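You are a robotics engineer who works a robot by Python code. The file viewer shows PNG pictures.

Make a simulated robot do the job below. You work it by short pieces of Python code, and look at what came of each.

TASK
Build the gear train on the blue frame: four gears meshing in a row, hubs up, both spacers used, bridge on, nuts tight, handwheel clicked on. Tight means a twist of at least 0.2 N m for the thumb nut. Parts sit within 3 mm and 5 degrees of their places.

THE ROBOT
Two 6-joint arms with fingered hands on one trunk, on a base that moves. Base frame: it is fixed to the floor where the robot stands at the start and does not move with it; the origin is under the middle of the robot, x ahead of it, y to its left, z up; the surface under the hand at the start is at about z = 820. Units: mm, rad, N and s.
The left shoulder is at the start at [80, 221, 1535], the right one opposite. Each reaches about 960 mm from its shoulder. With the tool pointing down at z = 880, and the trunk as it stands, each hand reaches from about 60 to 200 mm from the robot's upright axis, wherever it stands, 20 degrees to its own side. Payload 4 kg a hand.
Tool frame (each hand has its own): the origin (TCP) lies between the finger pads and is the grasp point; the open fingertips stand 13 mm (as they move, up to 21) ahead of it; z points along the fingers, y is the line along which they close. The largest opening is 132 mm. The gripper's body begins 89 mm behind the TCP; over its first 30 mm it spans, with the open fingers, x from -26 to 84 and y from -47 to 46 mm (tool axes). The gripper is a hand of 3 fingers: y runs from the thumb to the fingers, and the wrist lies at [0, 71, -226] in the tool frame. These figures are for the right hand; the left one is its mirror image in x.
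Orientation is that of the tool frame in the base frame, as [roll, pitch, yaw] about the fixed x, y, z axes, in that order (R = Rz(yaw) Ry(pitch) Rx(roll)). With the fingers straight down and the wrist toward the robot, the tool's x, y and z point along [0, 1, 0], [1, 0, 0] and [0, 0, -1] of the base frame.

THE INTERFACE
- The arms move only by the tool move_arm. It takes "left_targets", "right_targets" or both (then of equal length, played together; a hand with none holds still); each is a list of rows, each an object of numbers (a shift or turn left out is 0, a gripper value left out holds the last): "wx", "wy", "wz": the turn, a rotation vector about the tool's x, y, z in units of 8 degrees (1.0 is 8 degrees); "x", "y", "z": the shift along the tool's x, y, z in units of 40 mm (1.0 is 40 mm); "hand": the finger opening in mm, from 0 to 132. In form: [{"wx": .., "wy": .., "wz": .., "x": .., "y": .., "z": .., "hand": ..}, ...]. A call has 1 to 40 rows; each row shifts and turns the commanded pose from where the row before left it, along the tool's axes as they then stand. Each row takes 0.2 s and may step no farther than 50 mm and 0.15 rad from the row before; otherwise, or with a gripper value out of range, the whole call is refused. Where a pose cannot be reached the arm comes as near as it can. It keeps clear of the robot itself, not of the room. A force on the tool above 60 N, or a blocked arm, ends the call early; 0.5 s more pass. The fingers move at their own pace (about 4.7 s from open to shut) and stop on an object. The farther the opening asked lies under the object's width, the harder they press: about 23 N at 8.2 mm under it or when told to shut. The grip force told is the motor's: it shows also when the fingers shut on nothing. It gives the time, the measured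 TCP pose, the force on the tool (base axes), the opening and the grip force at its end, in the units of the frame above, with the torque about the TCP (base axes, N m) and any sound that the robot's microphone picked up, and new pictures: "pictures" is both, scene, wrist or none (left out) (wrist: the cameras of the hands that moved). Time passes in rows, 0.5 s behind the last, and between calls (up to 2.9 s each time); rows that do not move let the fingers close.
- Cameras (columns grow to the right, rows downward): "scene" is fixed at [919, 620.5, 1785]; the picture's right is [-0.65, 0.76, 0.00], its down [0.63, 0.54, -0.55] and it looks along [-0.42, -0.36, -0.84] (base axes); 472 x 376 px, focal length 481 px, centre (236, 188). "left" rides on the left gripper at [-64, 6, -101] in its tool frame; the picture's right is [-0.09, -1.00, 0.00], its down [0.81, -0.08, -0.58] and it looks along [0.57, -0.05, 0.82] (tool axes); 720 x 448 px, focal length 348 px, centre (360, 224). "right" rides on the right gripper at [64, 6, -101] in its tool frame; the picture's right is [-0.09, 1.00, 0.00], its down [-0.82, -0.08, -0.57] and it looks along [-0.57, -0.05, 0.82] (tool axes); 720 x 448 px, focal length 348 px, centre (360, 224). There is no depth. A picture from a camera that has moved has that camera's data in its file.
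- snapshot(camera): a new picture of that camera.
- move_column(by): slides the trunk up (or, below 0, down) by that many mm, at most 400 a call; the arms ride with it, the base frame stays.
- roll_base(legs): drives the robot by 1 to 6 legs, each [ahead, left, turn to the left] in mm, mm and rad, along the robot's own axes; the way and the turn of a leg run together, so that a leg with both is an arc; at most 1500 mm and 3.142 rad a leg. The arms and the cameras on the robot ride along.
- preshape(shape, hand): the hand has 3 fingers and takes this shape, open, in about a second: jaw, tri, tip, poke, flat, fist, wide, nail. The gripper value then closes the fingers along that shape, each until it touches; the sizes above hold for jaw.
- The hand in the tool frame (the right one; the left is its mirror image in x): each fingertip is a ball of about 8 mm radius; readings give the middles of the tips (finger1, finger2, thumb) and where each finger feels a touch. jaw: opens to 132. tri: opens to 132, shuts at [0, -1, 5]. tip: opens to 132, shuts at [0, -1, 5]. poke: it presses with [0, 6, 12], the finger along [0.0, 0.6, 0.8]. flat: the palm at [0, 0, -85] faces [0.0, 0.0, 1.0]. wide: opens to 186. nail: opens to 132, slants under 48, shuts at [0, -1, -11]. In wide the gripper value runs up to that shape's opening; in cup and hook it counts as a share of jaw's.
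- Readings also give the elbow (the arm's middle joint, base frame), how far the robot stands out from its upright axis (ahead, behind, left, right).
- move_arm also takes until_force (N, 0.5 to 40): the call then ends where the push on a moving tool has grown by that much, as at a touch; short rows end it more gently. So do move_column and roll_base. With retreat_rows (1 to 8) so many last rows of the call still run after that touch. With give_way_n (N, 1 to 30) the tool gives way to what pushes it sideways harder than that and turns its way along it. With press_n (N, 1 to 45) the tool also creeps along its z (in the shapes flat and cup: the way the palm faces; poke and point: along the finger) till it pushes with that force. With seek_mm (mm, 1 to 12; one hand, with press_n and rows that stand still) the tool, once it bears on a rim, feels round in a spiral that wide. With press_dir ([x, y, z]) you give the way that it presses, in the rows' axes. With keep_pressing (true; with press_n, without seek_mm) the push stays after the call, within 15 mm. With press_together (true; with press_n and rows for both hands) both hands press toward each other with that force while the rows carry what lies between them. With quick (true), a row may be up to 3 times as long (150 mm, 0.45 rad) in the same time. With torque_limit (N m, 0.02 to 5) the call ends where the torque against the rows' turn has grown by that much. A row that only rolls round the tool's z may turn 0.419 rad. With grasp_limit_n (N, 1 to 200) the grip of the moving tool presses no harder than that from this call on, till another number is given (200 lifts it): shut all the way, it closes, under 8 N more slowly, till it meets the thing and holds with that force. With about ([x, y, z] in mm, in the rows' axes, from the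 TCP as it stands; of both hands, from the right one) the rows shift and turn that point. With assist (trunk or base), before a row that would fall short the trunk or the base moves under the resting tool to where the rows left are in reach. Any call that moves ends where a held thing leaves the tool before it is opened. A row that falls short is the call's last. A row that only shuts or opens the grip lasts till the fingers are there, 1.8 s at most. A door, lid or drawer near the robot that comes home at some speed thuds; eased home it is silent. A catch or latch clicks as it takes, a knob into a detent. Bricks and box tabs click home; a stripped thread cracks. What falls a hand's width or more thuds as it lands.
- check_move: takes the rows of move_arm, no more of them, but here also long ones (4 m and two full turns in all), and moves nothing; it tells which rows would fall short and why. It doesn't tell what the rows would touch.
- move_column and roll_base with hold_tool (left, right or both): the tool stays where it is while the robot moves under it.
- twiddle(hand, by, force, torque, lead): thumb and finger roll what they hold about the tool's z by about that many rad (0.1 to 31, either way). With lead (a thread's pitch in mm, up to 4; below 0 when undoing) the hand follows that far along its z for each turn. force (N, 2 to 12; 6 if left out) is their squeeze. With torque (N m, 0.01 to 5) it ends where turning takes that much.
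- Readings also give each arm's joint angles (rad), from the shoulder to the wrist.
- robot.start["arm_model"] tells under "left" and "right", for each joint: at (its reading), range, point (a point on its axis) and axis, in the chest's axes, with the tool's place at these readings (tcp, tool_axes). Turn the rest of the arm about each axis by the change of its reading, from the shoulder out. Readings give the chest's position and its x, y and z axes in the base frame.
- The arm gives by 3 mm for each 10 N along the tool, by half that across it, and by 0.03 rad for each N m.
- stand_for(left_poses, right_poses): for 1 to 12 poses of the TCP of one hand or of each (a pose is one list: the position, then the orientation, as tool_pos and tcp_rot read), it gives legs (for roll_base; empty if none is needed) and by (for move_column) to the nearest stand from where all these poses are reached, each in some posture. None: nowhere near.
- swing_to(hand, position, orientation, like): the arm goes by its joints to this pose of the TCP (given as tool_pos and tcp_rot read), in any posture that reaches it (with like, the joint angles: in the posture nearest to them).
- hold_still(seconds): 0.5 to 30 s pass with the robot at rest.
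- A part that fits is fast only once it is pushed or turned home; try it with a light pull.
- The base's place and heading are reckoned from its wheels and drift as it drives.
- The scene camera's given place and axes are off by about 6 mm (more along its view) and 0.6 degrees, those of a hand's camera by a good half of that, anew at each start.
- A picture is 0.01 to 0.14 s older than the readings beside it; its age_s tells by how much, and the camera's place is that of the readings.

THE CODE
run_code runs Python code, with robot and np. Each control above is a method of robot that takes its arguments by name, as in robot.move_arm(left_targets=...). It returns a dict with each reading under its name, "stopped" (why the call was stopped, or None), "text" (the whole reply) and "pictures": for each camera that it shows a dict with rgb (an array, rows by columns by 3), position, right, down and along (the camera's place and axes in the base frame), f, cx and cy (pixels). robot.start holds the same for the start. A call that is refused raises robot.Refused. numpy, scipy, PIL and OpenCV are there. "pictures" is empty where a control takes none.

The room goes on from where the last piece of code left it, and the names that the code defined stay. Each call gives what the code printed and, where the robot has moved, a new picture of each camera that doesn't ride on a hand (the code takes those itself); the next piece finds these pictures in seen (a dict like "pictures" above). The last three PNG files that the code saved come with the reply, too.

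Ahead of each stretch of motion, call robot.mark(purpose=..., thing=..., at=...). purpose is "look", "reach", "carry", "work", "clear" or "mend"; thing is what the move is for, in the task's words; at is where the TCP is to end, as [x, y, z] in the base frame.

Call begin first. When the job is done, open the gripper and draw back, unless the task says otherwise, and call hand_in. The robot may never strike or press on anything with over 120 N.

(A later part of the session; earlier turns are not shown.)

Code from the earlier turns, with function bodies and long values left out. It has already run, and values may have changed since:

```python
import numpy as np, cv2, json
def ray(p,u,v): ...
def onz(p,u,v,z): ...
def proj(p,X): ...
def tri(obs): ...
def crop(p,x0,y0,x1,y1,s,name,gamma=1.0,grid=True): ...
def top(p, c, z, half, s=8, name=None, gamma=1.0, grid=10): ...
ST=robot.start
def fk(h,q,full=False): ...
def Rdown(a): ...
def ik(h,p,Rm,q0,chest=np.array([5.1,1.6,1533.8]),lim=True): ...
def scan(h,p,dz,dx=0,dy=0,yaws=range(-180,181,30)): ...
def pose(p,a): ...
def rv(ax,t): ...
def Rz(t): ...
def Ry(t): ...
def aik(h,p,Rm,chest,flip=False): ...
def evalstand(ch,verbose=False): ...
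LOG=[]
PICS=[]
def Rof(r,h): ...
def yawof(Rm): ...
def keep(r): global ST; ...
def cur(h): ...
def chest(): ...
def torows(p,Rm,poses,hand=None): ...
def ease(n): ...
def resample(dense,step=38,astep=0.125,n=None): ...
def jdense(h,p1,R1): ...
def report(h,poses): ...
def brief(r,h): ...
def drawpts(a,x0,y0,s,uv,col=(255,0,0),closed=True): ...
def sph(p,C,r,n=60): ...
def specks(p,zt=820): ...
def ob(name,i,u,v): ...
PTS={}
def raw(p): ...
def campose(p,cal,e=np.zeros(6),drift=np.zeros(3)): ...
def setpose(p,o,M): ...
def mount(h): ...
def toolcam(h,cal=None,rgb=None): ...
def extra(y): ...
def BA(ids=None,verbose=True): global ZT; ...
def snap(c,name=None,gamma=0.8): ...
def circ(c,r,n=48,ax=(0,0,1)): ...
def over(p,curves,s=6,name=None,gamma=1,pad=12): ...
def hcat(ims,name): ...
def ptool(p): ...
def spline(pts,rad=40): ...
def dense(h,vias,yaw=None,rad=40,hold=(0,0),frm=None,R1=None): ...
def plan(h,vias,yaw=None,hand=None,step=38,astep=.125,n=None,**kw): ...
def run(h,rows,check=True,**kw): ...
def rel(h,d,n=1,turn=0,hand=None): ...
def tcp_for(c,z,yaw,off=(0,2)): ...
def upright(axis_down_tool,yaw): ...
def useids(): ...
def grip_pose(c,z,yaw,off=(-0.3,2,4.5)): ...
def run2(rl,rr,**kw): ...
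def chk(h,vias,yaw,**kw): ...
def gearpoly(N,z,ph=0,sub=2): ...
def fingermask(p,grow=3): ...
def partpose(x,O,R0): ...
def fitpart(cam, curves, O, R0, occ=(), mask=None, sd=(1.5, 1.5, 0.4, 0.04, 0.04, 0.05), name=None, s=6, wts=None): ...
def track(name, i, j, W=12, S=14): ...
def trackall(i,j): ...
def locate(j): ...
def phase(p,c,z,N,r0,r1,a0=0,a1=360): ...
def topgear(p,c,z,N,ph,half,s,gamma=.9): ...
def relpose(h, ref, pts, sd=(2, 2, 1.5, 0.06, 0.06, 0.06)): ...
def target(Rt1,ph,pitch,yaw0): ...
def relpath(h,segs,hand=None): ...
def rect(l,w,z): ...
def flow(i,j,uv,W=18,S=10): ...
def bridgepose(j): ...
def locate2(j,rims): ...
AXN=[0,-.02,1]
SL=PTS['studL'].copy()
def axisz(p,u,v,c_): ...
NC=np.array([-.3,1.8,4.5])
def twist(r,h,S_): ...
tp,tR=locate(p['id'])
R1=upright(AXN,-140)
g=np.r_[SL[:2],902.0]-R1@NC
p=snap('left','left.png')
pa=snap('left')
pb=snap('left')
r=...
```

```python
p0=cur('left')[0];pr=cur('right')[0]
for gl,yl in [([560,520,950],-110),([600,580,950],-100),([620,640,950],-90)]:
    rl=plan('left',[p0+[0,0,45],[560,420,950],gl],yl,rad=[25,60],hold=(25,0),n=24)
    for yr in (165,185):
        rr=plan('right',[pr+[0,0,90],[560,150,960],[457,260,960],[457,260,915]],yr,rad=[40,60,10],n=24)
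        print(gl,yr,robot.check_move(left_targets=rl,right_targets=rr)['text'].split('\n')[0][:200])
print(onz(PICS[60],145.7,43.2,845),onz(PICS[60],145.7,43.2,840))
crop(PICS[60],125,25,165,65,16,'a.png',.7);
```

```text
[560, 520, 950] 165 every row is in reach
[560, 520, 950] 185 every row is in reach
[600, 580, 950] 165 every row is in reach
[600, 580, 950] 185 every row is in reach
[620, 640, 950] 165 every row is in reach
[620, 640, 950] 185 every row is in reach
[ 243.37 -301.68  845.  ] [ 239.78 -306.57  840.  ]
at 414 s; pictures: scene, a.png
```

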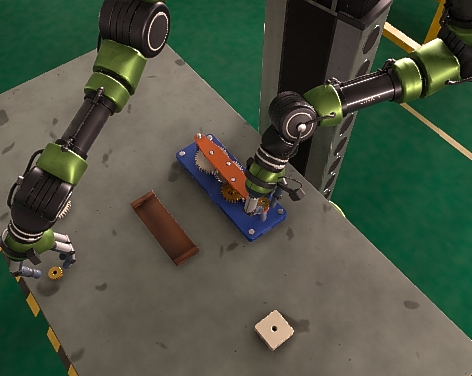

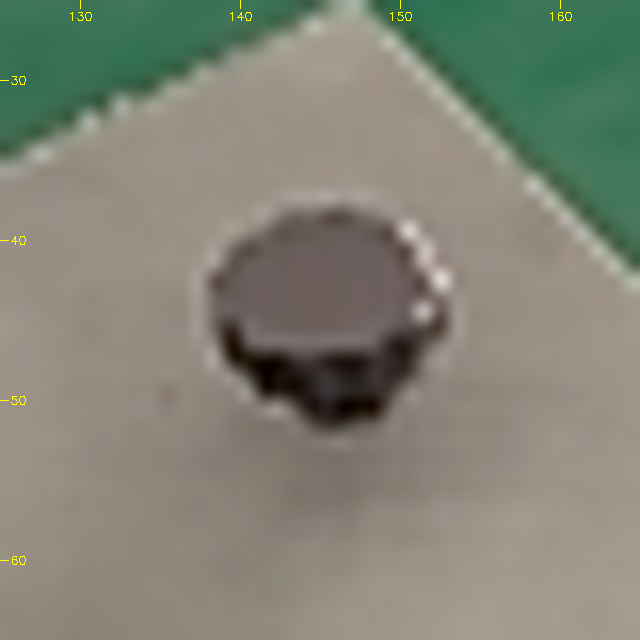

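```python
robot.mark(purpose='clear',thing='thumb nut',at=[600,580,950])
r=run('left',[{'y':2.5/40,'x':.8/40,'hand':42}]*4,check=False)
pa=snap('left','a.png')
p=snap('right');tp,tR=ptool(p);uv=flow(64,p['id'],(354.7,163.2),W=30,S=14);N1=onz(p,*uv,836.8);print(uv,N1,tp)
Rr=upright(AXN,160);gr=np.r_[N1[:2],832.8]-Rr@[.2,1.6,4.3]
p0=cur('left')[0]
rl=plan('left',[p0+[0,0,50],[560,420,955],[600,580,950]],-100,rad=[25,60],hold=(25,0),hand=42)
rr=plan('right',[gr+[0,0,16],gr],R1=Rr,rad=8,n=len(rl),frm=(tp,tR))
robot.mark(purpose='reach',thing='thumb nut',at=gr.tolist())
r=run2(rl,rr)
p=snap('right','right.png');print(ptool(p)[0],gr)
```

```text
t 414.8 stop: None | left [475.3, 314.0, 906.5] yaw 178.7 z-axis [-0.0268, -0.0074] F [-0.5, 0.4, -0.8] T [-0.03, 0.02, 0.0] open 41.9 gf 0.0
    left joints allow a turn about the tool's z of: [0.175, -1.571]
pic 81 left
pic 82 right
[353.95 162.07] [858.32  63.88 836.8 ] [858.83  66.62 868.77]
t 418.7 stop: None | left [600.8, 578.3, 949.7] yaw -100.0 z-axis [-0.0003, -0.0016] F [0.0, 0.0, -0.2] T [0.0, 0.02, 0.0] open 41.8 gf 0.1
    left joints allow a turn about the tool's z of: [0.698, -1.047]
    right joints allow a turn about the tool's z of: [0.524, -0.349]
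t 418.7 stop: None | right [860.9, 62.1, 838.0] yaw 160.1 z-axis [-0.0215, 0.0099] F [-0.3, 1.0, 0.6] T [0.01, 0.0, -0.01] open 42.7 gf 0.0
    left joints allow a turn about the tool's z of: [0.698, -1.047]
    right joints allow a turn about the tool's z of: [0.524, -0.349]
pic 83 right
[861.22  62.96 837.43] [859.97  63.49 837.07]
at 419 s; pictures: scene, a.png, right.png
```

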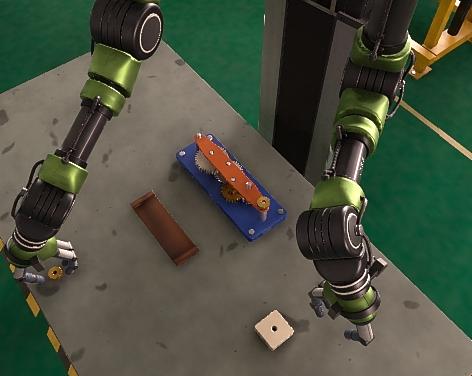

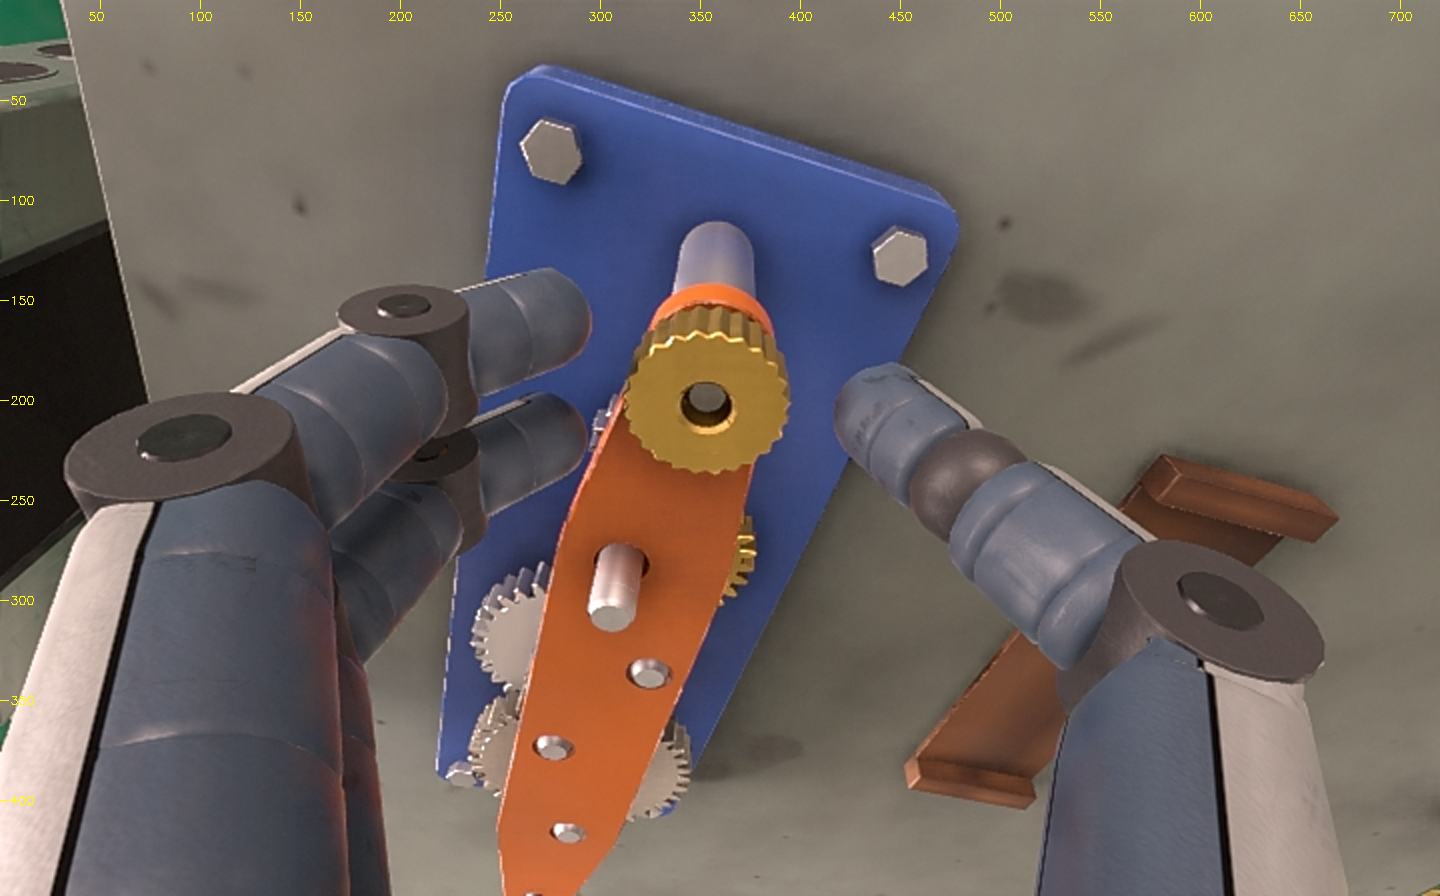

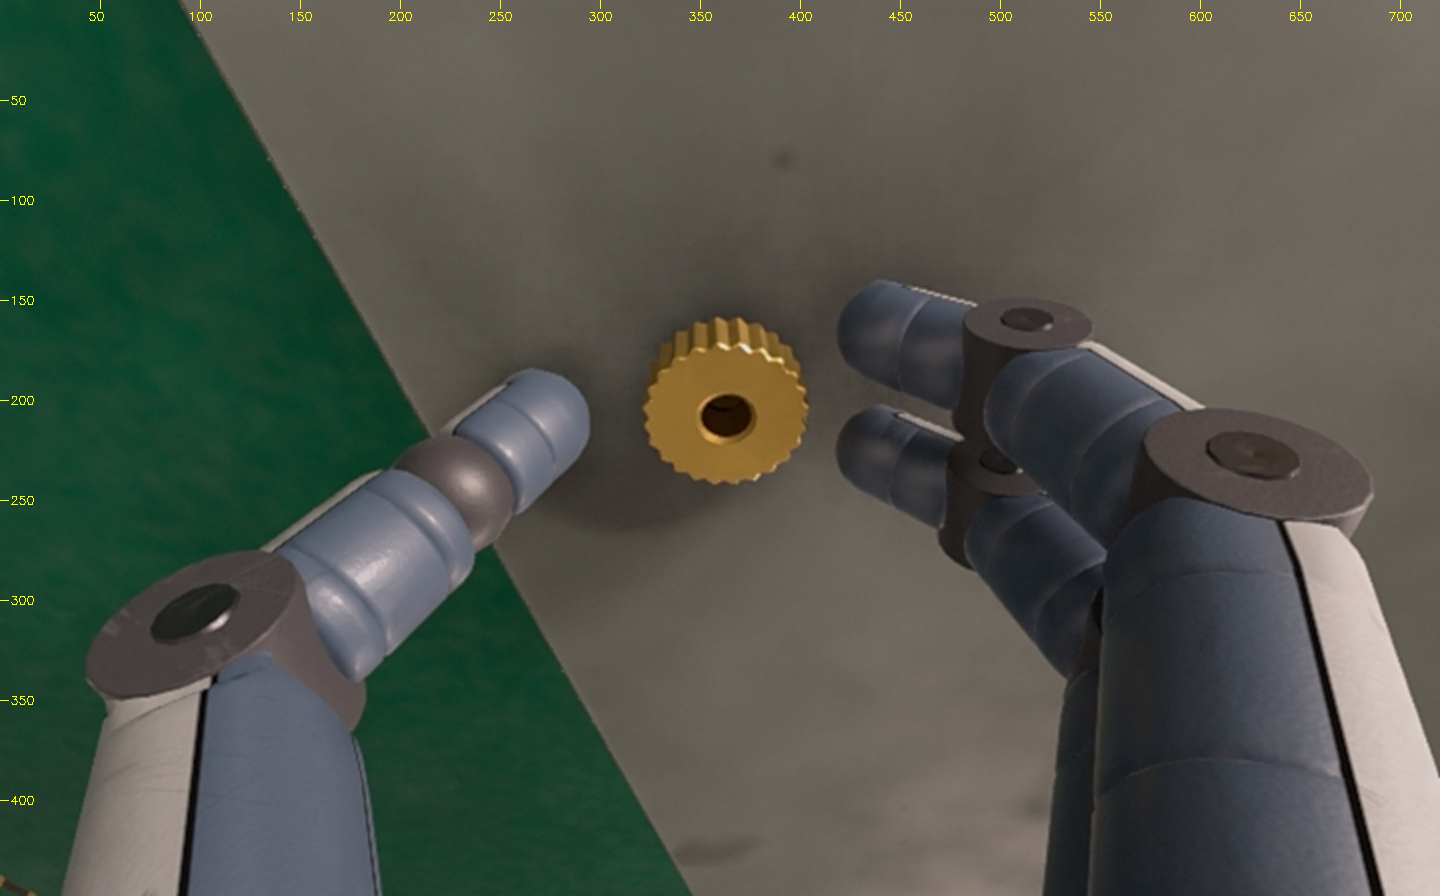

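```python
c=toolcam('right');print(onz(c,363.2,208.5,.5))
r=run('right',[{'hand':0}]*5,grasp_limit_n=10);print(r['right_fingertips'])
SR=PTS['studR'].copy()
robot.mark(purpose='carry',thing='thumb nut',at=[SR[0],SR[1],913])
if 17<r['right_opening']<30:
    ax=np.array([0,-.022,1]);end=np.array([0.2,2,.5])+16*ax
    R1=upright(ax,172);g=SR+[0,0,24]-R1@end
    p0=cur('right')[0]
    r=run('right',plan('right',[p0+[-5,0,70],[520,75,958],g+[0,0,15],g],R1=R1,rad=[50,50,20],hold=(30,10)))
p=snap('right','right.png');print(ptool(p)[0],g)
crop(p,305,120,420,250,7,'a.png',.9);
```

```text
[0.31 2.   0.5 ]
t 421.4 stop: None | right [861.0, 62.1, 837.8] yaw 160.1 z-axis [-0.0215, 0.0099] F [0.4, 0.3, 0.4] T [0.03, 0.0, 0.0] open 19.2 gf 9.5
    left_mean force: [0.09, -0.06, -0.07]
    right_mean force: [0.02, 0.08, 0.05]
    right_touch: [[8.7, 14.7, 4.7], [-8.3, 13.8, 4.0], [0.0, -11.0, 4.1]]
    right joints allow a turn about the tool's z of: [0.524, -0.349]
[[12.9, 17.8, 5.1], [-11.8, 18.6, 5.3], [-0.7, -17.2, 4.5]]
t 425.8 stop: None | right [425.2, 80.9, 945.6] yaw 172.0 z-axis [-0.0212, 0.004] F [0.2, -0.2, -0.8] T [0.01, 0.04, 0.0] open 18.8 gf 10.2
    right_touch: [[9.0, 13.5, 4.6], [-7.4, 14.1, 5.0], [0.2, -11.8, 4.1]]
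    right joints allow a turn about the tool's z of: [0.873, -0.698]
pic 84 right
[423.58  81.4  945.96] [426.34  79.26 943.2 ]
at 426 s; pictures: scene, right.png, a.png
```

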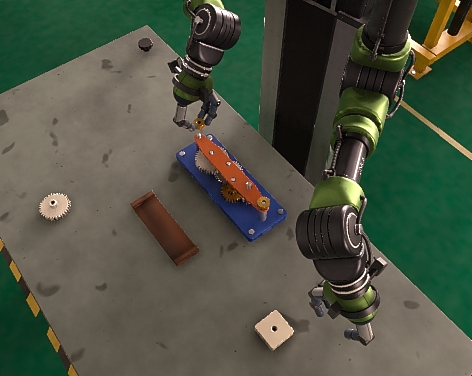

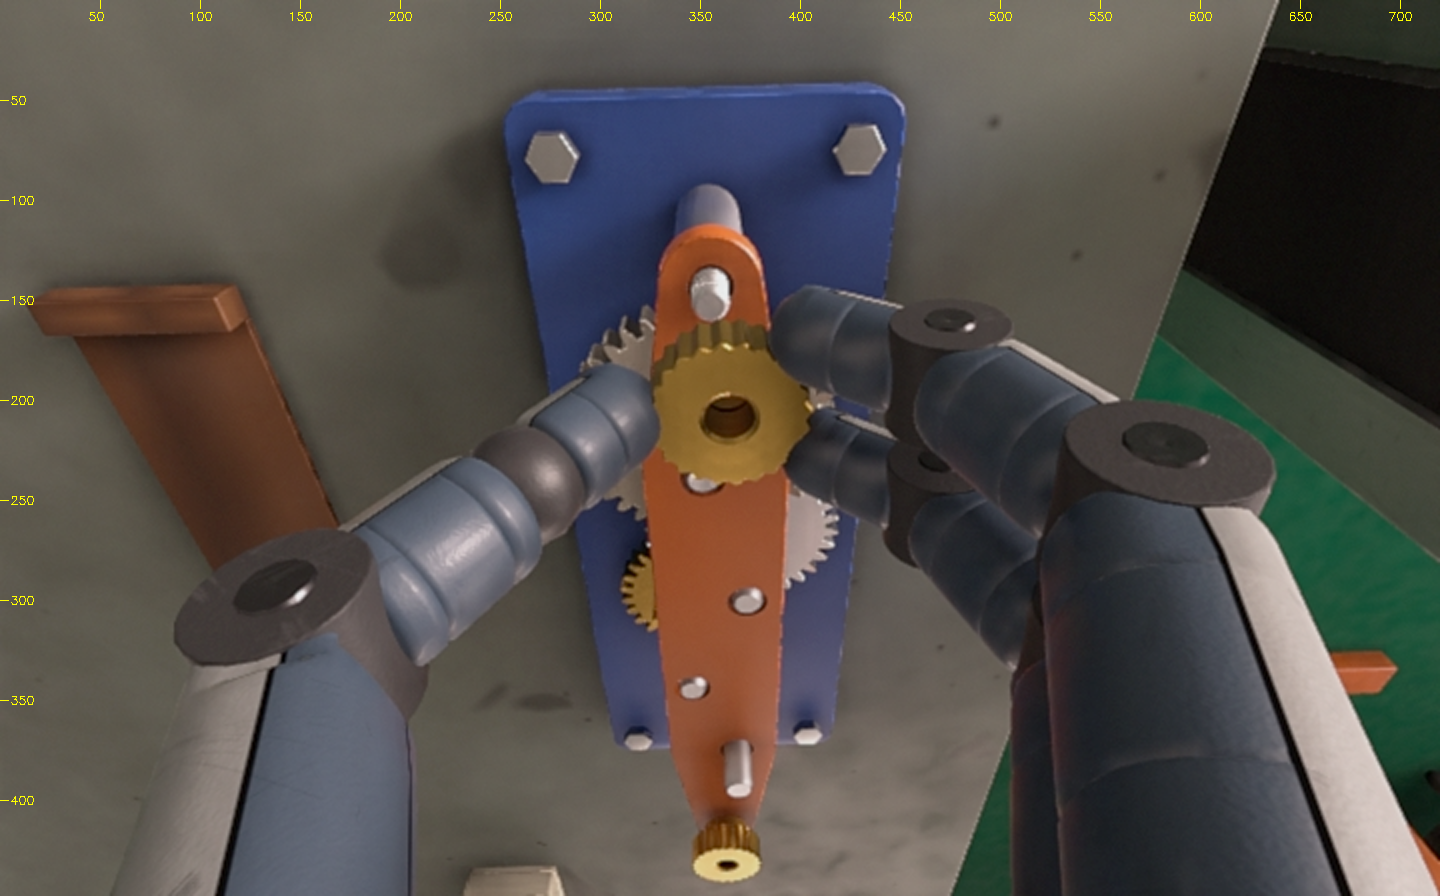

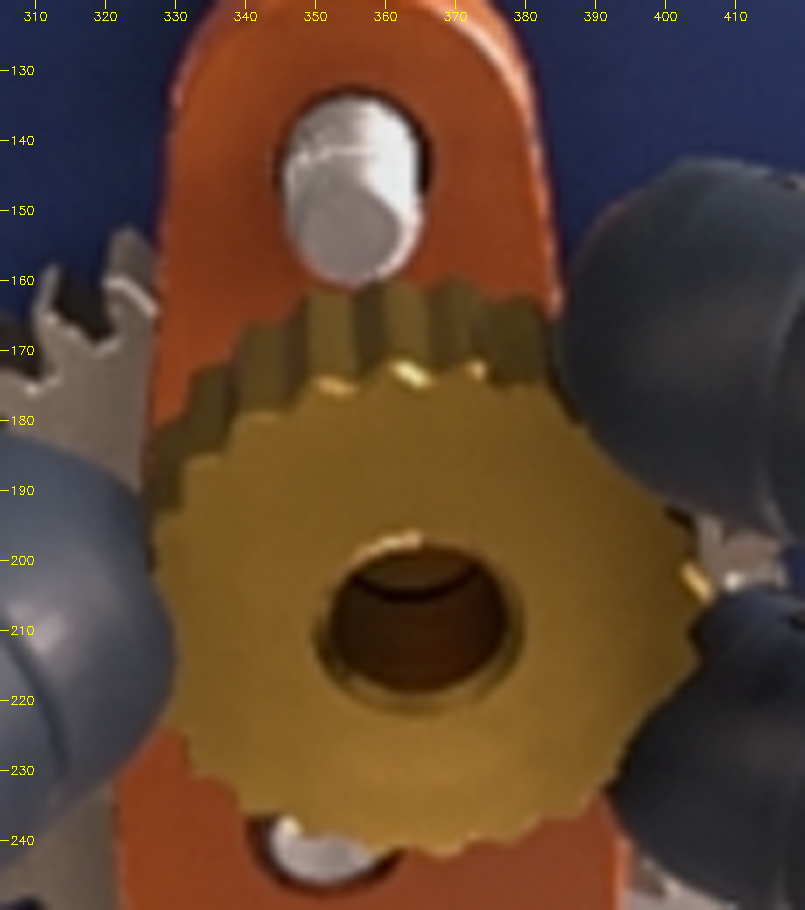

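```python
for n,u,v in [('studR',355.2,153.4),('bolt2',276,79),('bolt1',430.3,75),('pin2',373.7,301.3),('pin1',346.7,345),('bolt4',319,371.3),('bolt3',404,367.7)]: ob(n,84,u,v)
tp,tR=locate(84)
t1=onz(c,364.8,209.3,.5);ax=np.array([0,-.035,1]);end=t1+16*ax
q=onz(PICS[84],355.2,153.4,902.8);d=q-(tp+tR@end);print(q,d,t1,tR@ax)
if np.hypot(*d[:2])<5:
    r=run('right',relpath('right',[([d[0],d[1],d[2]+5],4),([0,0,-13],8)]),until_force=3)
    p=snap('right','right.png');trackall(84,p['id']);tp,tR=locate(p['id']);print(tp+tR@end)
```

```text
located 7 0.7106402643703973
[424.29  79.31 902.8 ] [  2.01  -1.9  -26.95] [-0.05  2.51  0.5 ] [ 0.01 -0.   -1.  ]
t 428.7 stop: stopped in row 11 (right hand): the force on the tool changed by as much as was asked; the commanded pose now lies on the row's line, as far along as the tool got | right [426.7, 77.6, 912.3] yaw 172.1 z-axis [-0.0215, 0.002] F [-0.5, -3.0, 0.4] T [0.0, -0.02, -0.01] open 18.8 gf 10.5
    right_touch: [[7.2, 12.6, 5.2], [-7.5, 13.9, 5.1], [-0.4, -11.5, 4.0]]
    right joints allow a turn about the tool's z of: [1.047, -0.698]
    stopped in row 11 (right hand): the force on the tool changed by as much as was asked; the commanded pose now lies on the row's line, as far along as the tool got
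pic 85 right
{'bolt1': 0.96, 'bolt2': 0.95, 'bolt4': 0.97, 'pin2': 0.97, 'pin1': 0.94, 'studR': None, 'bolt3': 0.98}
located 6 0.7747449224547722
[424.25  78.75 896.95]
at 429 s; pictures: scene, right.png
```

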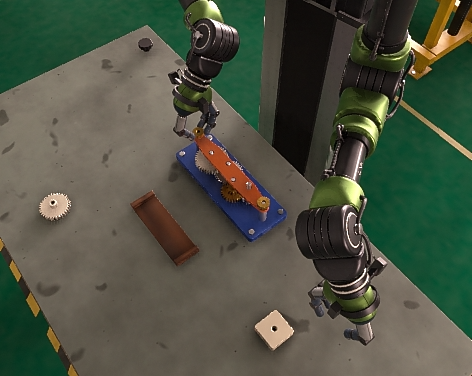

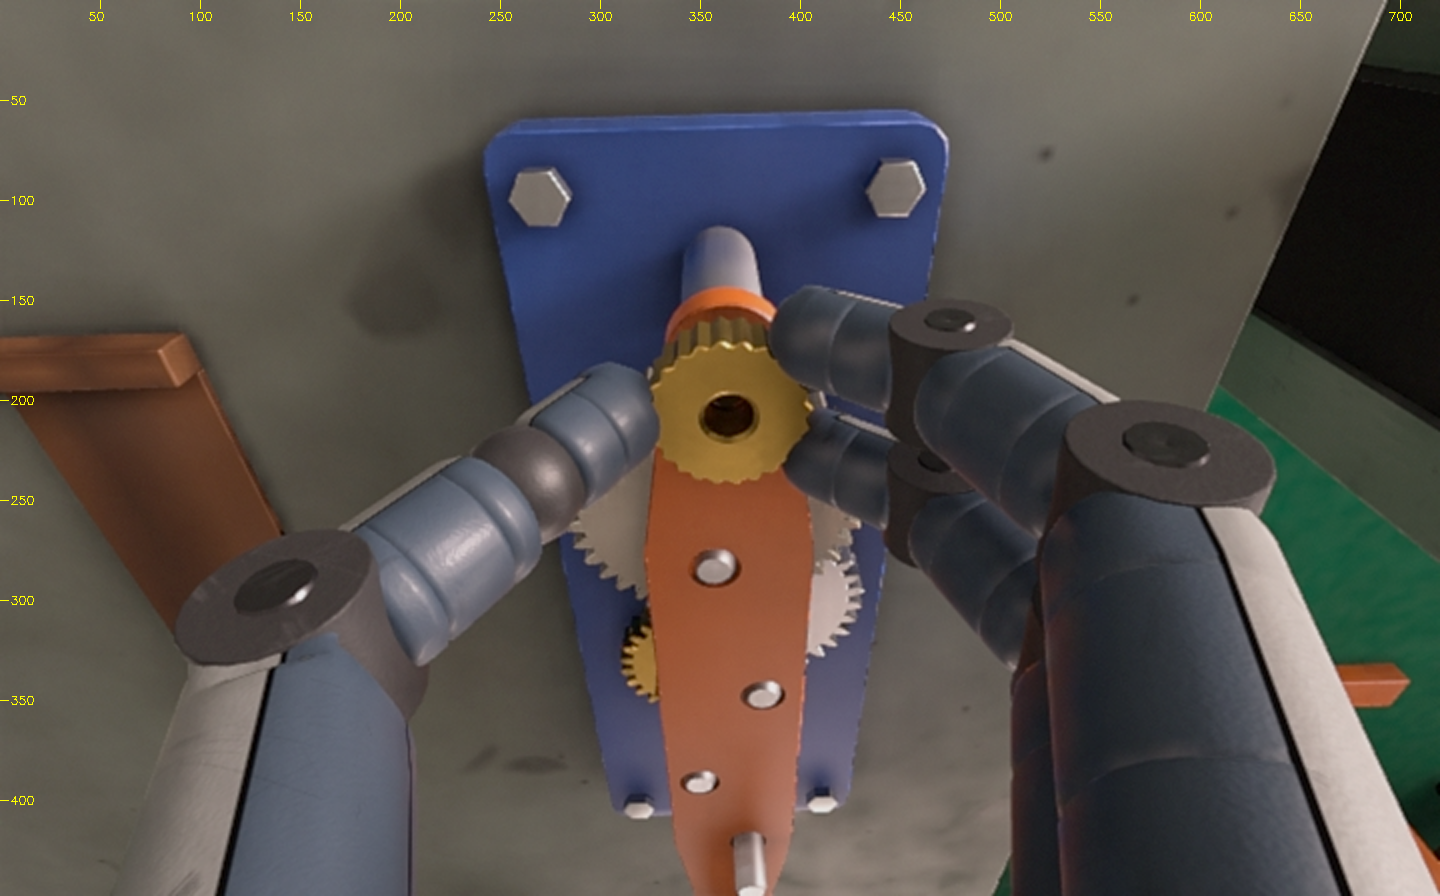

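```python
robot.mark(purpose='work',thing='thumb nut',at=[426,79,907])
tot=0
for k in range(2):
    r=keep(robot.twiddle(hand='right',by=12,force=6,torque=0.3,lead=1.25));brief(r,'right');tot+=r['fingers rolled']
    p=snap('right','right.png' if k else 'a.png')
    if r['stopped']: break
print(tot)
```

```text
t 487.0 stop: None | right [424.2, 79.2, 909.8] yaw 132.4 z-axis [-0.0218, -0.0043] F [-0.2, 0.0, -0.1] T [0.01, 0.01, -0.02] open 28.1 gf 0.0
    left_mean force: [0.25, 0.23, -0.02]
    right_mean force: [-1.23, -0.34, 0.18]
    fingers rolled: 10.123
    strokes: 10
pic 86 right
t 545.3 stop: None | right [426.3, 78.2, 905.2] yaw 132.4 z-axis [-0.0288, -0.0011] F [-0.1, 0.5, 0.0] T [0.01, 0.01, 0.01] open 28.1 gf 0.0
    left_mean force: [-0.09, 0.17, -0.1]
    right_mean force: [-0.16, 0.17, -0.1]
    fingers rolled: 9.425
    strokes: 9
pic 87 right
19.548000000000002
at 545 s; pictures: scene, a.png, right.png
```

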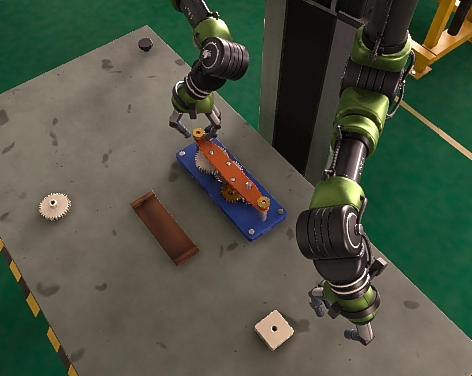

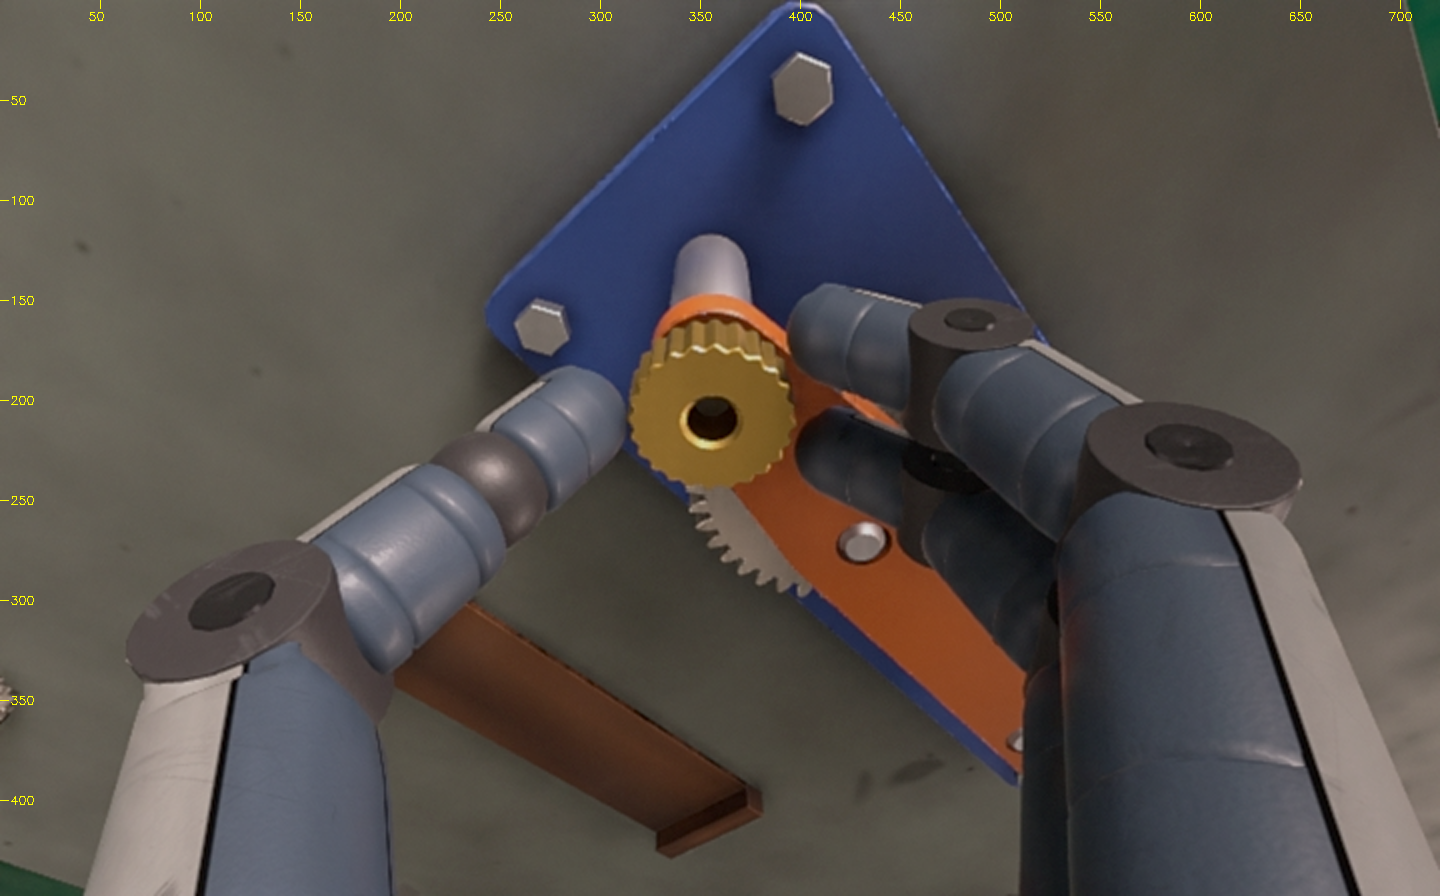

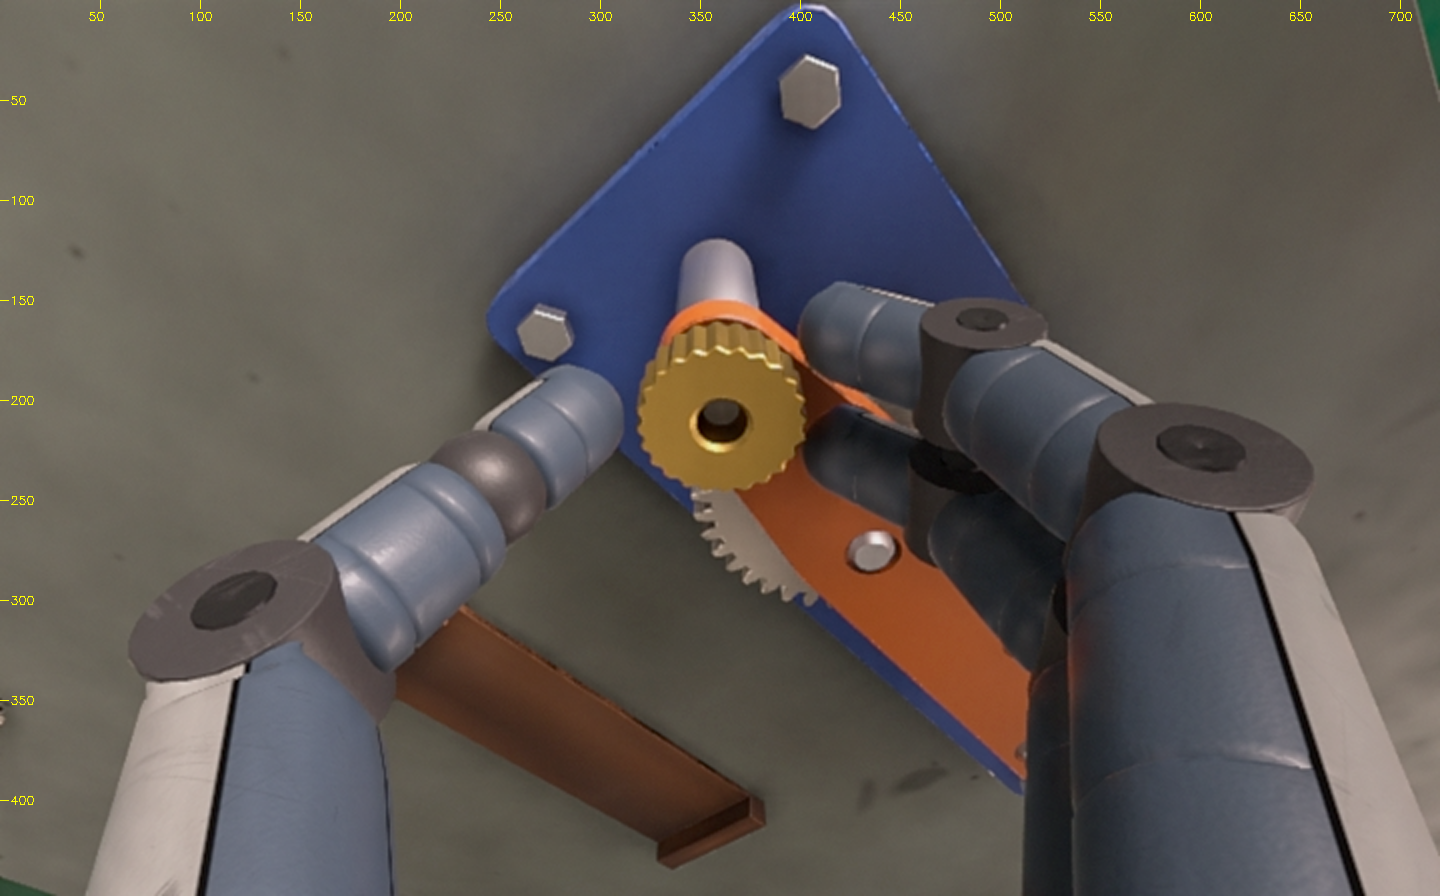

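```python
import inspect
ob('bolt1',87,405.3,46);ob('bolt2',87,272.7,168);ob('pin3',87,436,276.5)
print([ (n,PTS[n].round(1)) for n in PTS])
tp,tR=locate(87);print(tp,yawof(tR))
print(axisz(PICS[87],360.8,211.3,SR))
crop(PICS[87],260,130,460,290,5,'a.png',0.8)
for l in LOG[-14:]:
    print(l.get('t'),l.get('stopped'),l.get('right_tool_pos'),l.get('fingers rolled'),l.get('strokes'),l.get('right_opening'), l.get('right_tcp_rot'))
```

```text
[('white', array([797.1, 226.4, 843.5])), ('gold', array([717.1,  51.5, 865.1])), ('steel', array([ 553.8, -154.3,  854.7])), ('white2', array([753.7, -74. , 844. ])), ('nut1', array([858.1,  63.2, 836.7])), ('br0', array([654.1, 275.6, 840.7])), ('br1', array([637.7, 221.7, 840.7])), ('br2', array([644.9, 181.9, 840.8])), ('br3', array([617.8, 144.4, 840.5])), ('br4', array([619.8,  93.8, 840.9])), ('br5', array([605.1,  41. , 841.1])), ('bolt1', array([378.8,  70.2, 841.8])), ('bolt2', array([461.5,  52.8, 841.5])), ('ptop', array([653.1, 487.9, 908.8])), ('hole', array([457.2, 259.8, 837.4])), ('bolt4', array([517.3, 318.7, 841.8])), ('studL', array([473.6, 313.4, 902.9])), ('pin2', array([437.2, 182.3, 892.1])), ('pin3', array([439.1, 132.2, 892.1])), ('studR', array([424.3,  79.3, 902.7])), ('pin1', array([464.4, 220.1, 891.8])), ('sp1', array([396.9, 577.3, 830.7])), ('blockhole', array([653.1, 487.9, 839.1])), ('nut2', array([460.9, 489.3, 837. ])), ('sp2', array([532. , 613.1, 843.7])), ('shaft', array([456.6, 259.3, 907.6])), ('shoulderL', array([473.6, 313.7, 883.1])), ('bolt3', array([435.4, 335.9, 842. ]))]
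located 3 0.572708619563798
[424.68  78.03 908.04] 132.16808722905694
(np.float64(907.6930854487907), array([ 0.05, -0.07]))
414.8 None [860.2, 66.7, 870.1] None None 42.7 [3.118, 0.002, -1.919]
None None None None None None None
None None None None None None None
418.7 None [860.9, 62.1, 838.0] None None 42.7 [3.118, 0.002, -1.919]
None None None None None None None
421.4 None [861.0, 62.1, 837.8] None None 19.2 [3.118, 0.002, -1.919]
425.8 None [425.2, 80.9, 945.6] None None 18.8 [3.12, 0.001, -1.71]
None None None None None None None
428.7 stopped in row 11 (right hand): the force on the tool changed by as much as was asked; the commanded pose now lies on the row's line, as far along as the tool got [426.7, 77.6, 912.3] None None 18.8 [3.12, -0.001, -1.708]
None None None None None None None
487.0 None [424.2, 79.2, 909.8] 10.123 10 28.1 [3.13, -0.019, -2.401]
None None None None None None None
545.3 None [426.3, 78.2, 905.2] 9.425 9 28.1 [3.123, -0.022, -2.402]
None None None None None None None
at 545 s; pictures: a.png
```

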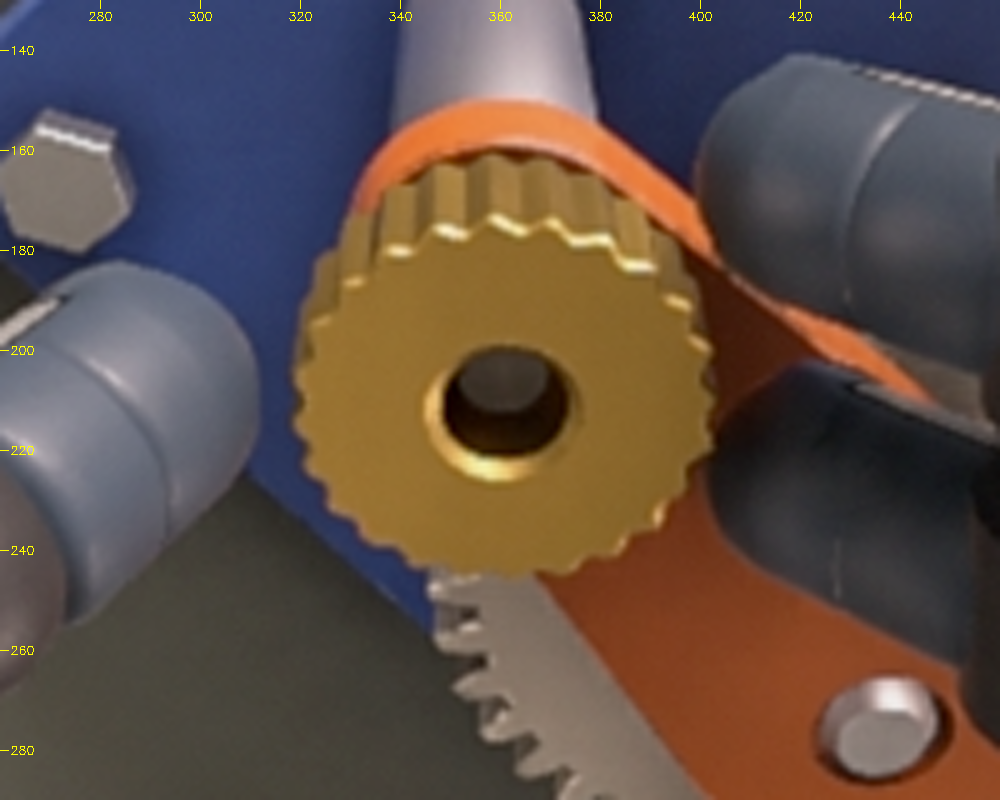

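```python
robot.mark(purpose='work',thing='right thumb nut',at=[424.5,79,904])
r=keep(robot.twiddle(hand='right',by=6.28,force=6,torque=0.3,lead=1.25));brief(r,'right')
p=snap('right');crop(p,260,130,460,290,5,'a.png',0.8);crop(p,0,0,720,448,2,'b.png',0.8)
```

```text
t 603.7 stop: None | right [424.1, 78.7, 905.0] yaw 143.2 z-axis [-0.0528, 0.0021] F [-0.1, 0.8, 0.4] T [-0.01, 0.0, 0.02] open 26.9 gf 0.0
    left_mean force: [-0.02, 0.1, -0.1]
    right_mean force: [-0.89, -0.55, 0.06]
    fingers rolled: 6.283
    strokes: 11
pic 88 right
at 604 s; pictures: scene, a.png, b.png
```

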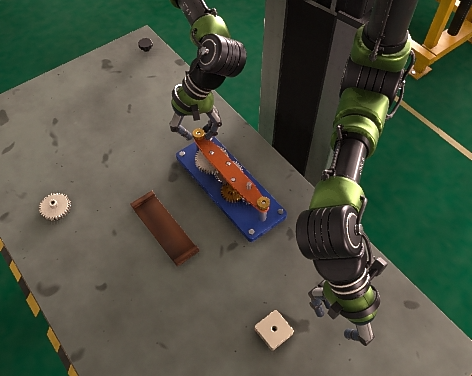

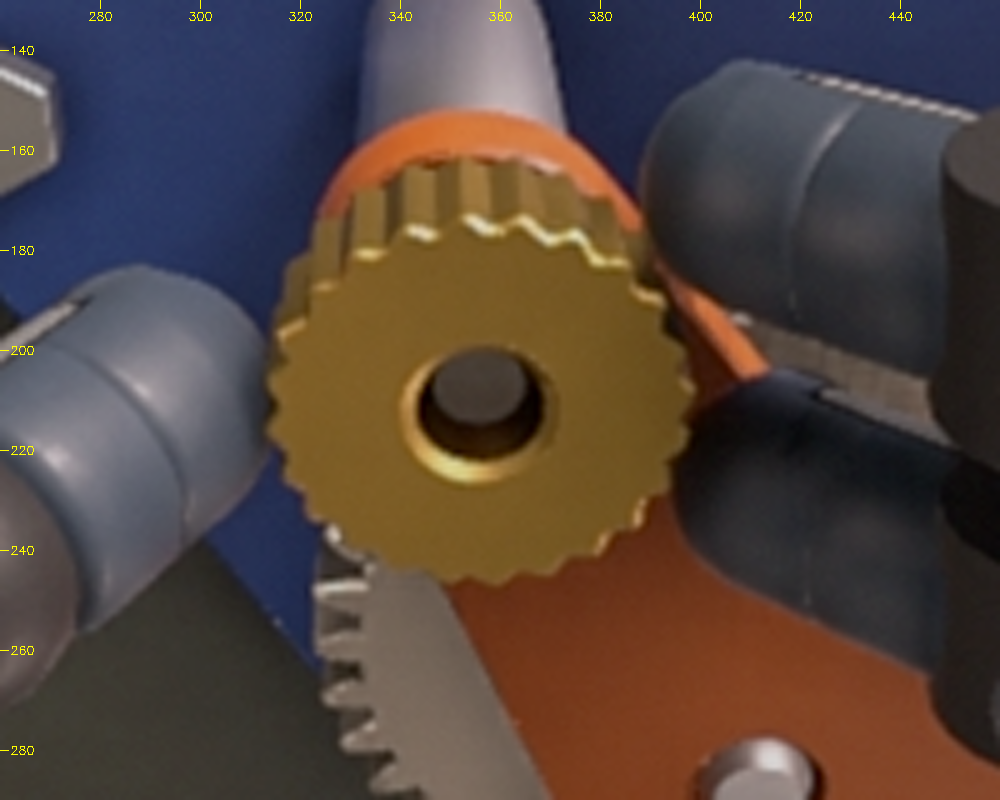

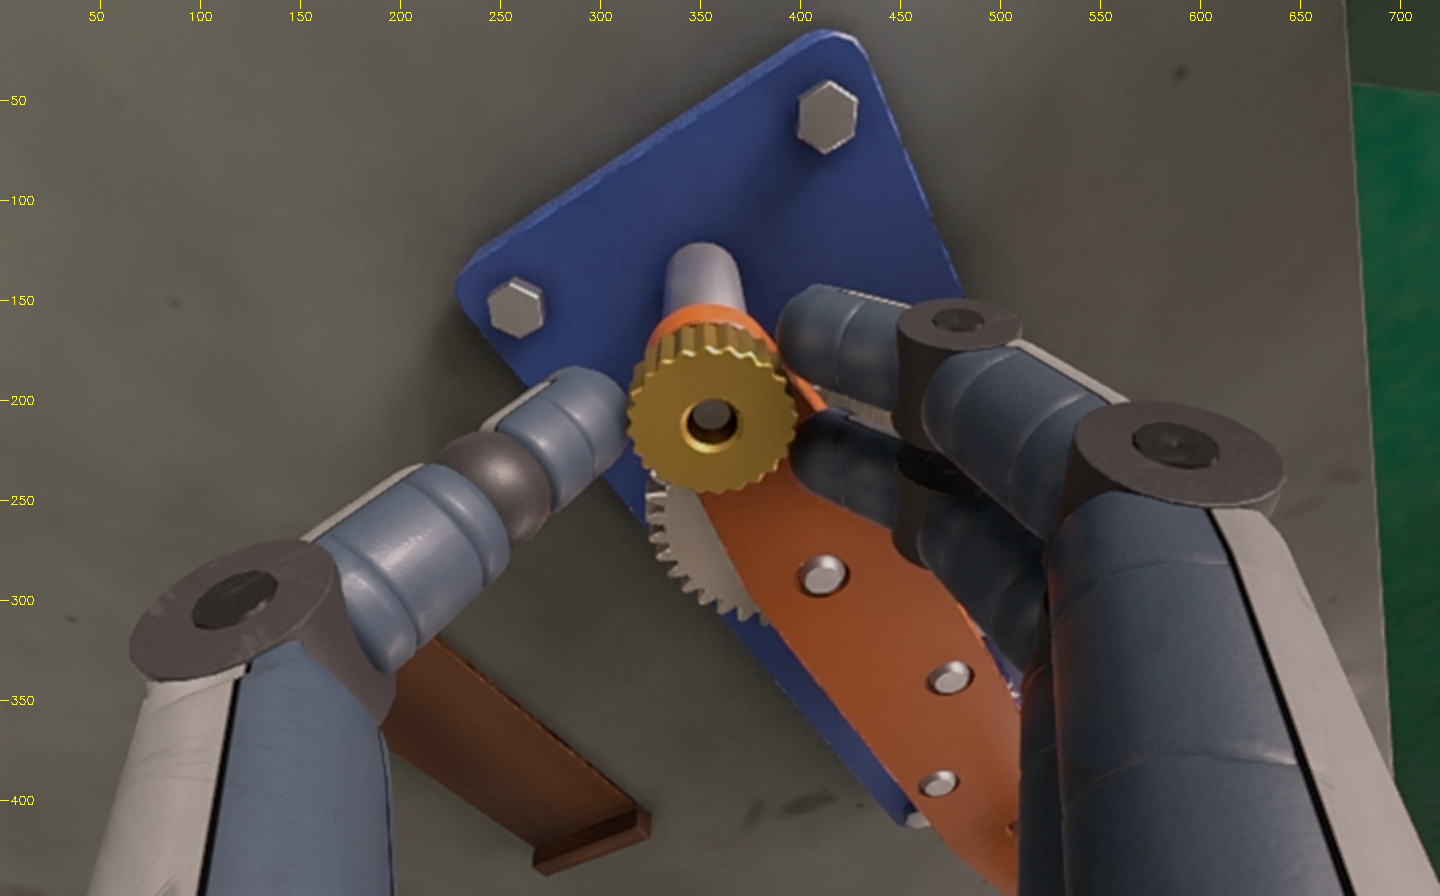

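```python
ob('bolt1',88,413.7,57.8);ob('bolt2',88,257.8,154.8);ob('pin3',88,411.8,288.5);ob('pin2',88,474.5,339.5);ob('pin1',88,468.5,392.5)
tp,tR=locate(88);print(tp,yawof(tR),tR[:,2], cur('right')[0])
print(axisz(PICS[88],356.3,211.8,SR))
print(ST['right_fingertips'],ST['right_joint angles'])
for l in LOG:
    if l.get('t') and 330<l['t']<415: print(l.get('t'),l.get('stopped'),l.get('left_tool_pos'),l.get('left_force'),l.get('left_ft_torque'),l.get('left_opening'), l.get('left_tcp_rot'),l.get('left_fingertips'))
```

```text
located 5 1.152455034878244
[424.01  79.86 905.57] 142.96370720437145 [-0.05  0.01 -1.  ] [424.1  78.7 905. ]
(np.float64(906.6531305398428), array([-0.18,  0.14]))
[[11.9, 19.8, 5.2], [-12.3, 21.6, 4.4], [-0.4, -23.3, 4.0]] [-1.112, -0.522, 0.0, 2.033, -0.637, -1.662, -1.401]
379.6 None [471.0, 311.5, 905.5] [1.5, 0.6, 0.3] [0.0, -0.01, -0.02] 28.7 [3.097, -0.002, -1.393] [[-12.3, 22.2, 5.2], [11.8, 21.7, 6.1], [0.2, -23.9, 4.1]]
381.2 None [474.5, 314.3, 907.8] [-0.4, -0.1, 0.2] [-0.03, -0.01, 0.02] 34.2 [3.12, -0.006, -1.049] [[-12.4, 24.6, 5.0], [12.2, 25.4, 5.2], [-0.7, -25.5, 4.0]]
383.4 None [475.5, 314.5, 907.1] [2.0, 0.5, 0.4] [-0.03, 0.04, 0.03] 19.3 [3.12, -0.006, -1.049] [[-12.7, 17.2, 4.3], [11.8, 17.6, 5.0], [0.0, -16.9, 2.8]]
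390.3 None [475.6, 313.0, 907.2] [-0.7, -5.1, 0.3] [-0.05, 0.01, 0.21] 19.8 [3.122, -0.015, -1.561] [[-11.9, 16.8, 4.9], [12.2, 15.0, 5.1], [0.0, -16.9, 2.8]]
391.9 None [476.3, 311.0, 906.6] [-1.9, -8.9, 0.0] [0.01, 0.01, 0.21] 19.5 [3.13, -0.017, -1.697] [[-12.1, 19.2, 5.3], [11.7, 15.0, 4.1], [0.0, -16.9, 2.8]]
392.4 None [476.3, 311.0, 906.6] [-1.4, -9.8, -0.4] [-0.02, 0.03, 0.22] 19.5 [3.13, -0.017, -1.698] [[-12.1, 19.2, 5.3], [11.7, 15.0, 4.1], [0.0, -16.9, 2.8]]
392.9 None [476.3, 311.0, 906.6] [-1.6, -9.2, 0.3] [-0.02, 0.02, 0.2] 19.5 [3.13, -0.017, -1.698] [[-12.1, 19.2, 5.3], [11.7, 15.0, 4.1], [0.0, -16.9, 2.8]]
393.4 None [476.3, 311.0, 906.6] [-1.2, -9.1, -0.4] [0.01, 0.01, 0.17] 19.5 [3.13, -0.017, -1.698] [[-12.1, 19.2, 5.3], [11.7, 15.0, 4.1], [0.0, -16.9, 2.8]]
393.9 None [476.2, 311.0, 906.6] [-1.8, -9.1, 0.1] [-0.01, 0.02, 0.23] 19.4 [3.13, -0.017, -1.698] [[-12.1, 19.2, 5.3], [11.7, 15.0, 4.1], [0.0, -16.9, 2.8]]
396.5 None [476.1, 310.5, 906.2] [-0.3, -0.8, -0.1] [0.04, -0.04, -0.04] 31.0 [3.127, -0.021, -1.695] [[-12.2, 23.9, 4.9], [11.8, 21.9, 4.6], [0.5, -24.4, 4.2]]
398.7 None [475.0, 319.5, 907.5] [-1.1, -0.6, -0.7] [-0.03, 0.01, -0.02] 31.8 [3.126, 0.003, -0.881] [[-12.2, 23.9, 4.9], [11.4, 23.1, 5.1], [0.5, -24.4, 4.2]]
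400.8 None [475.1, 319.5, 907.0] [-0.4, 0.3, -1.0] [0.01, 0.06, 0.04] 22.0 [3.124, 0.005, -0.881] [[-12.7, 17.0, 4.9], [11.9, 21.6, 4.4], [0.2, -16.0, 3.1]]
402.6 None [476.5, 317.8, 907.2] [-6.4, -5.0, -0.2] [-0.06, 0.08, 0.05] 21.2 [3.119, 0.002, -0.881] [[-12.0, 17.2, 5.3], [11.9, 21.6, 4.4], [0.1, -13.4, 1.8]]
403.8 None [476.8, 319.0, 907.4] [-12.9, -9.5, -1.2] [-0.11, 0.14, 0.01] 21.5 [3.118, 0.004, -0.883] [[-12.8, 19.3, 5.8], [12.2, 23.2, 4.7], [-0.1, -12.7, 2.1]]
407.8 stopped in row 9 (left hand): the torque grew by the amount asked; the commanded pose is now the measured one [478.9, 317.9, 907.1] [-9.8, -5.0, 0.7] [-0.01, 0.04, 0.2] 21.1 [3.113, -0.001, -1.244] [[-12.8, 19.3, 5.8], [12.2, 22.0, 4.3], [0.4, -12.8, 2.7]]
409.4 None [480.2, 318.1, 906.7] [-12.4, -6.6, -0.1] [-0.07, 0.16, 0.18] 22.7 [3.11, -0.002, -1.246] [[-11.9, 20.8, 4.8], [12.4, 24.0, 4.5], [-0.4, -10.9, 1.2]]
412.0 None [482.7, 319.2, 904.9] [-11.3, 3.6, 1.7] [-0.01, 0.11, 0.13] 21.8 [3.115, -0.009, -1.583] [[-12.6, 18.0, 4.8], [11.4, 25.1, 4.7], [-0.4, -10.9, 1.2]]
412.5 None [482.7, 319.2, 904.9] [-11.0, 3.4, 0.8] [-0.01, 0.12, 0.14] 21.8 [3.115, -0.009, -1.583] [[-12.6, 18.0, 4.8], [11.4, 25.1, 4.7], [-0.4, -10.9, 1.2]]
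413.0 None [482.7, 319.2, 904.9] [-11.0, 3.6, 1.2] [-0.01, 0.13, 0.16] 21.8 [3.115, -0.009, -1.583] [[-12.6, 18.0, 4.8], [11.4, 25.1, 4.7], [-0.4, -10.9, 1.2]]
413.5 None [482.5, 319.2, 905.0] [-11.8, 3.4, 1.0] [-0.01, 0.09, 0.18] 21.5 [3.118, -0.008, -1.584] [[-12.6, 18.0, 4.8], [11.4, 25.1, 4.7], [-0.4, -10.9, 1.2]]
414.8 None [475.3, 314.0, 906.5] [-0.5, 0.4, -0.8] [-0.03, 0.02, 0.0] 41.9 [3.115, -0.008, -1.594] [[-11.6, 29.9, 5.9], [12.0, 30.5, 6.3], [0.3, -28.6, 4.0]]
at 604 s; pictures: none, as the robot has not moved
```

```python
R1=upright(AXN,205);g=np.r_[SR[:2],902]-R1@NC;print(g)
rows=plan('right',[g],R1=R1,hand=32,frm=(tp,tR),astep=.14);print(len(rows))
robot.mark(purpose='work',thing='right thumb nut',at=g.round(0).tolist())
r=run('right',rows)
p=snap('right');crop(p,0,0,720,448,2,'b.png',0.8);print(ST['right_fingertips'])
```

```text
[426.16  79.87 906.46]
11
t 606.4 stop: None | right [426.4, 78.4, 905.2] yaw -155.1 z-axis [-0.016, -0.0074] F [0.2, 0.3, 0.2] T [-0.01, -0.02, 0.01] open 31.8 gf 0.1
    right joints allow a turn about the tool's z of: [1.571, -0.175]
pic 89 right
[[11.8, 23.5, 5.7], [-11.6, 24.1, 5.0], [-0.5, -25.5, 4.6]]
at 606 s; pictures: scene, b.png
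```

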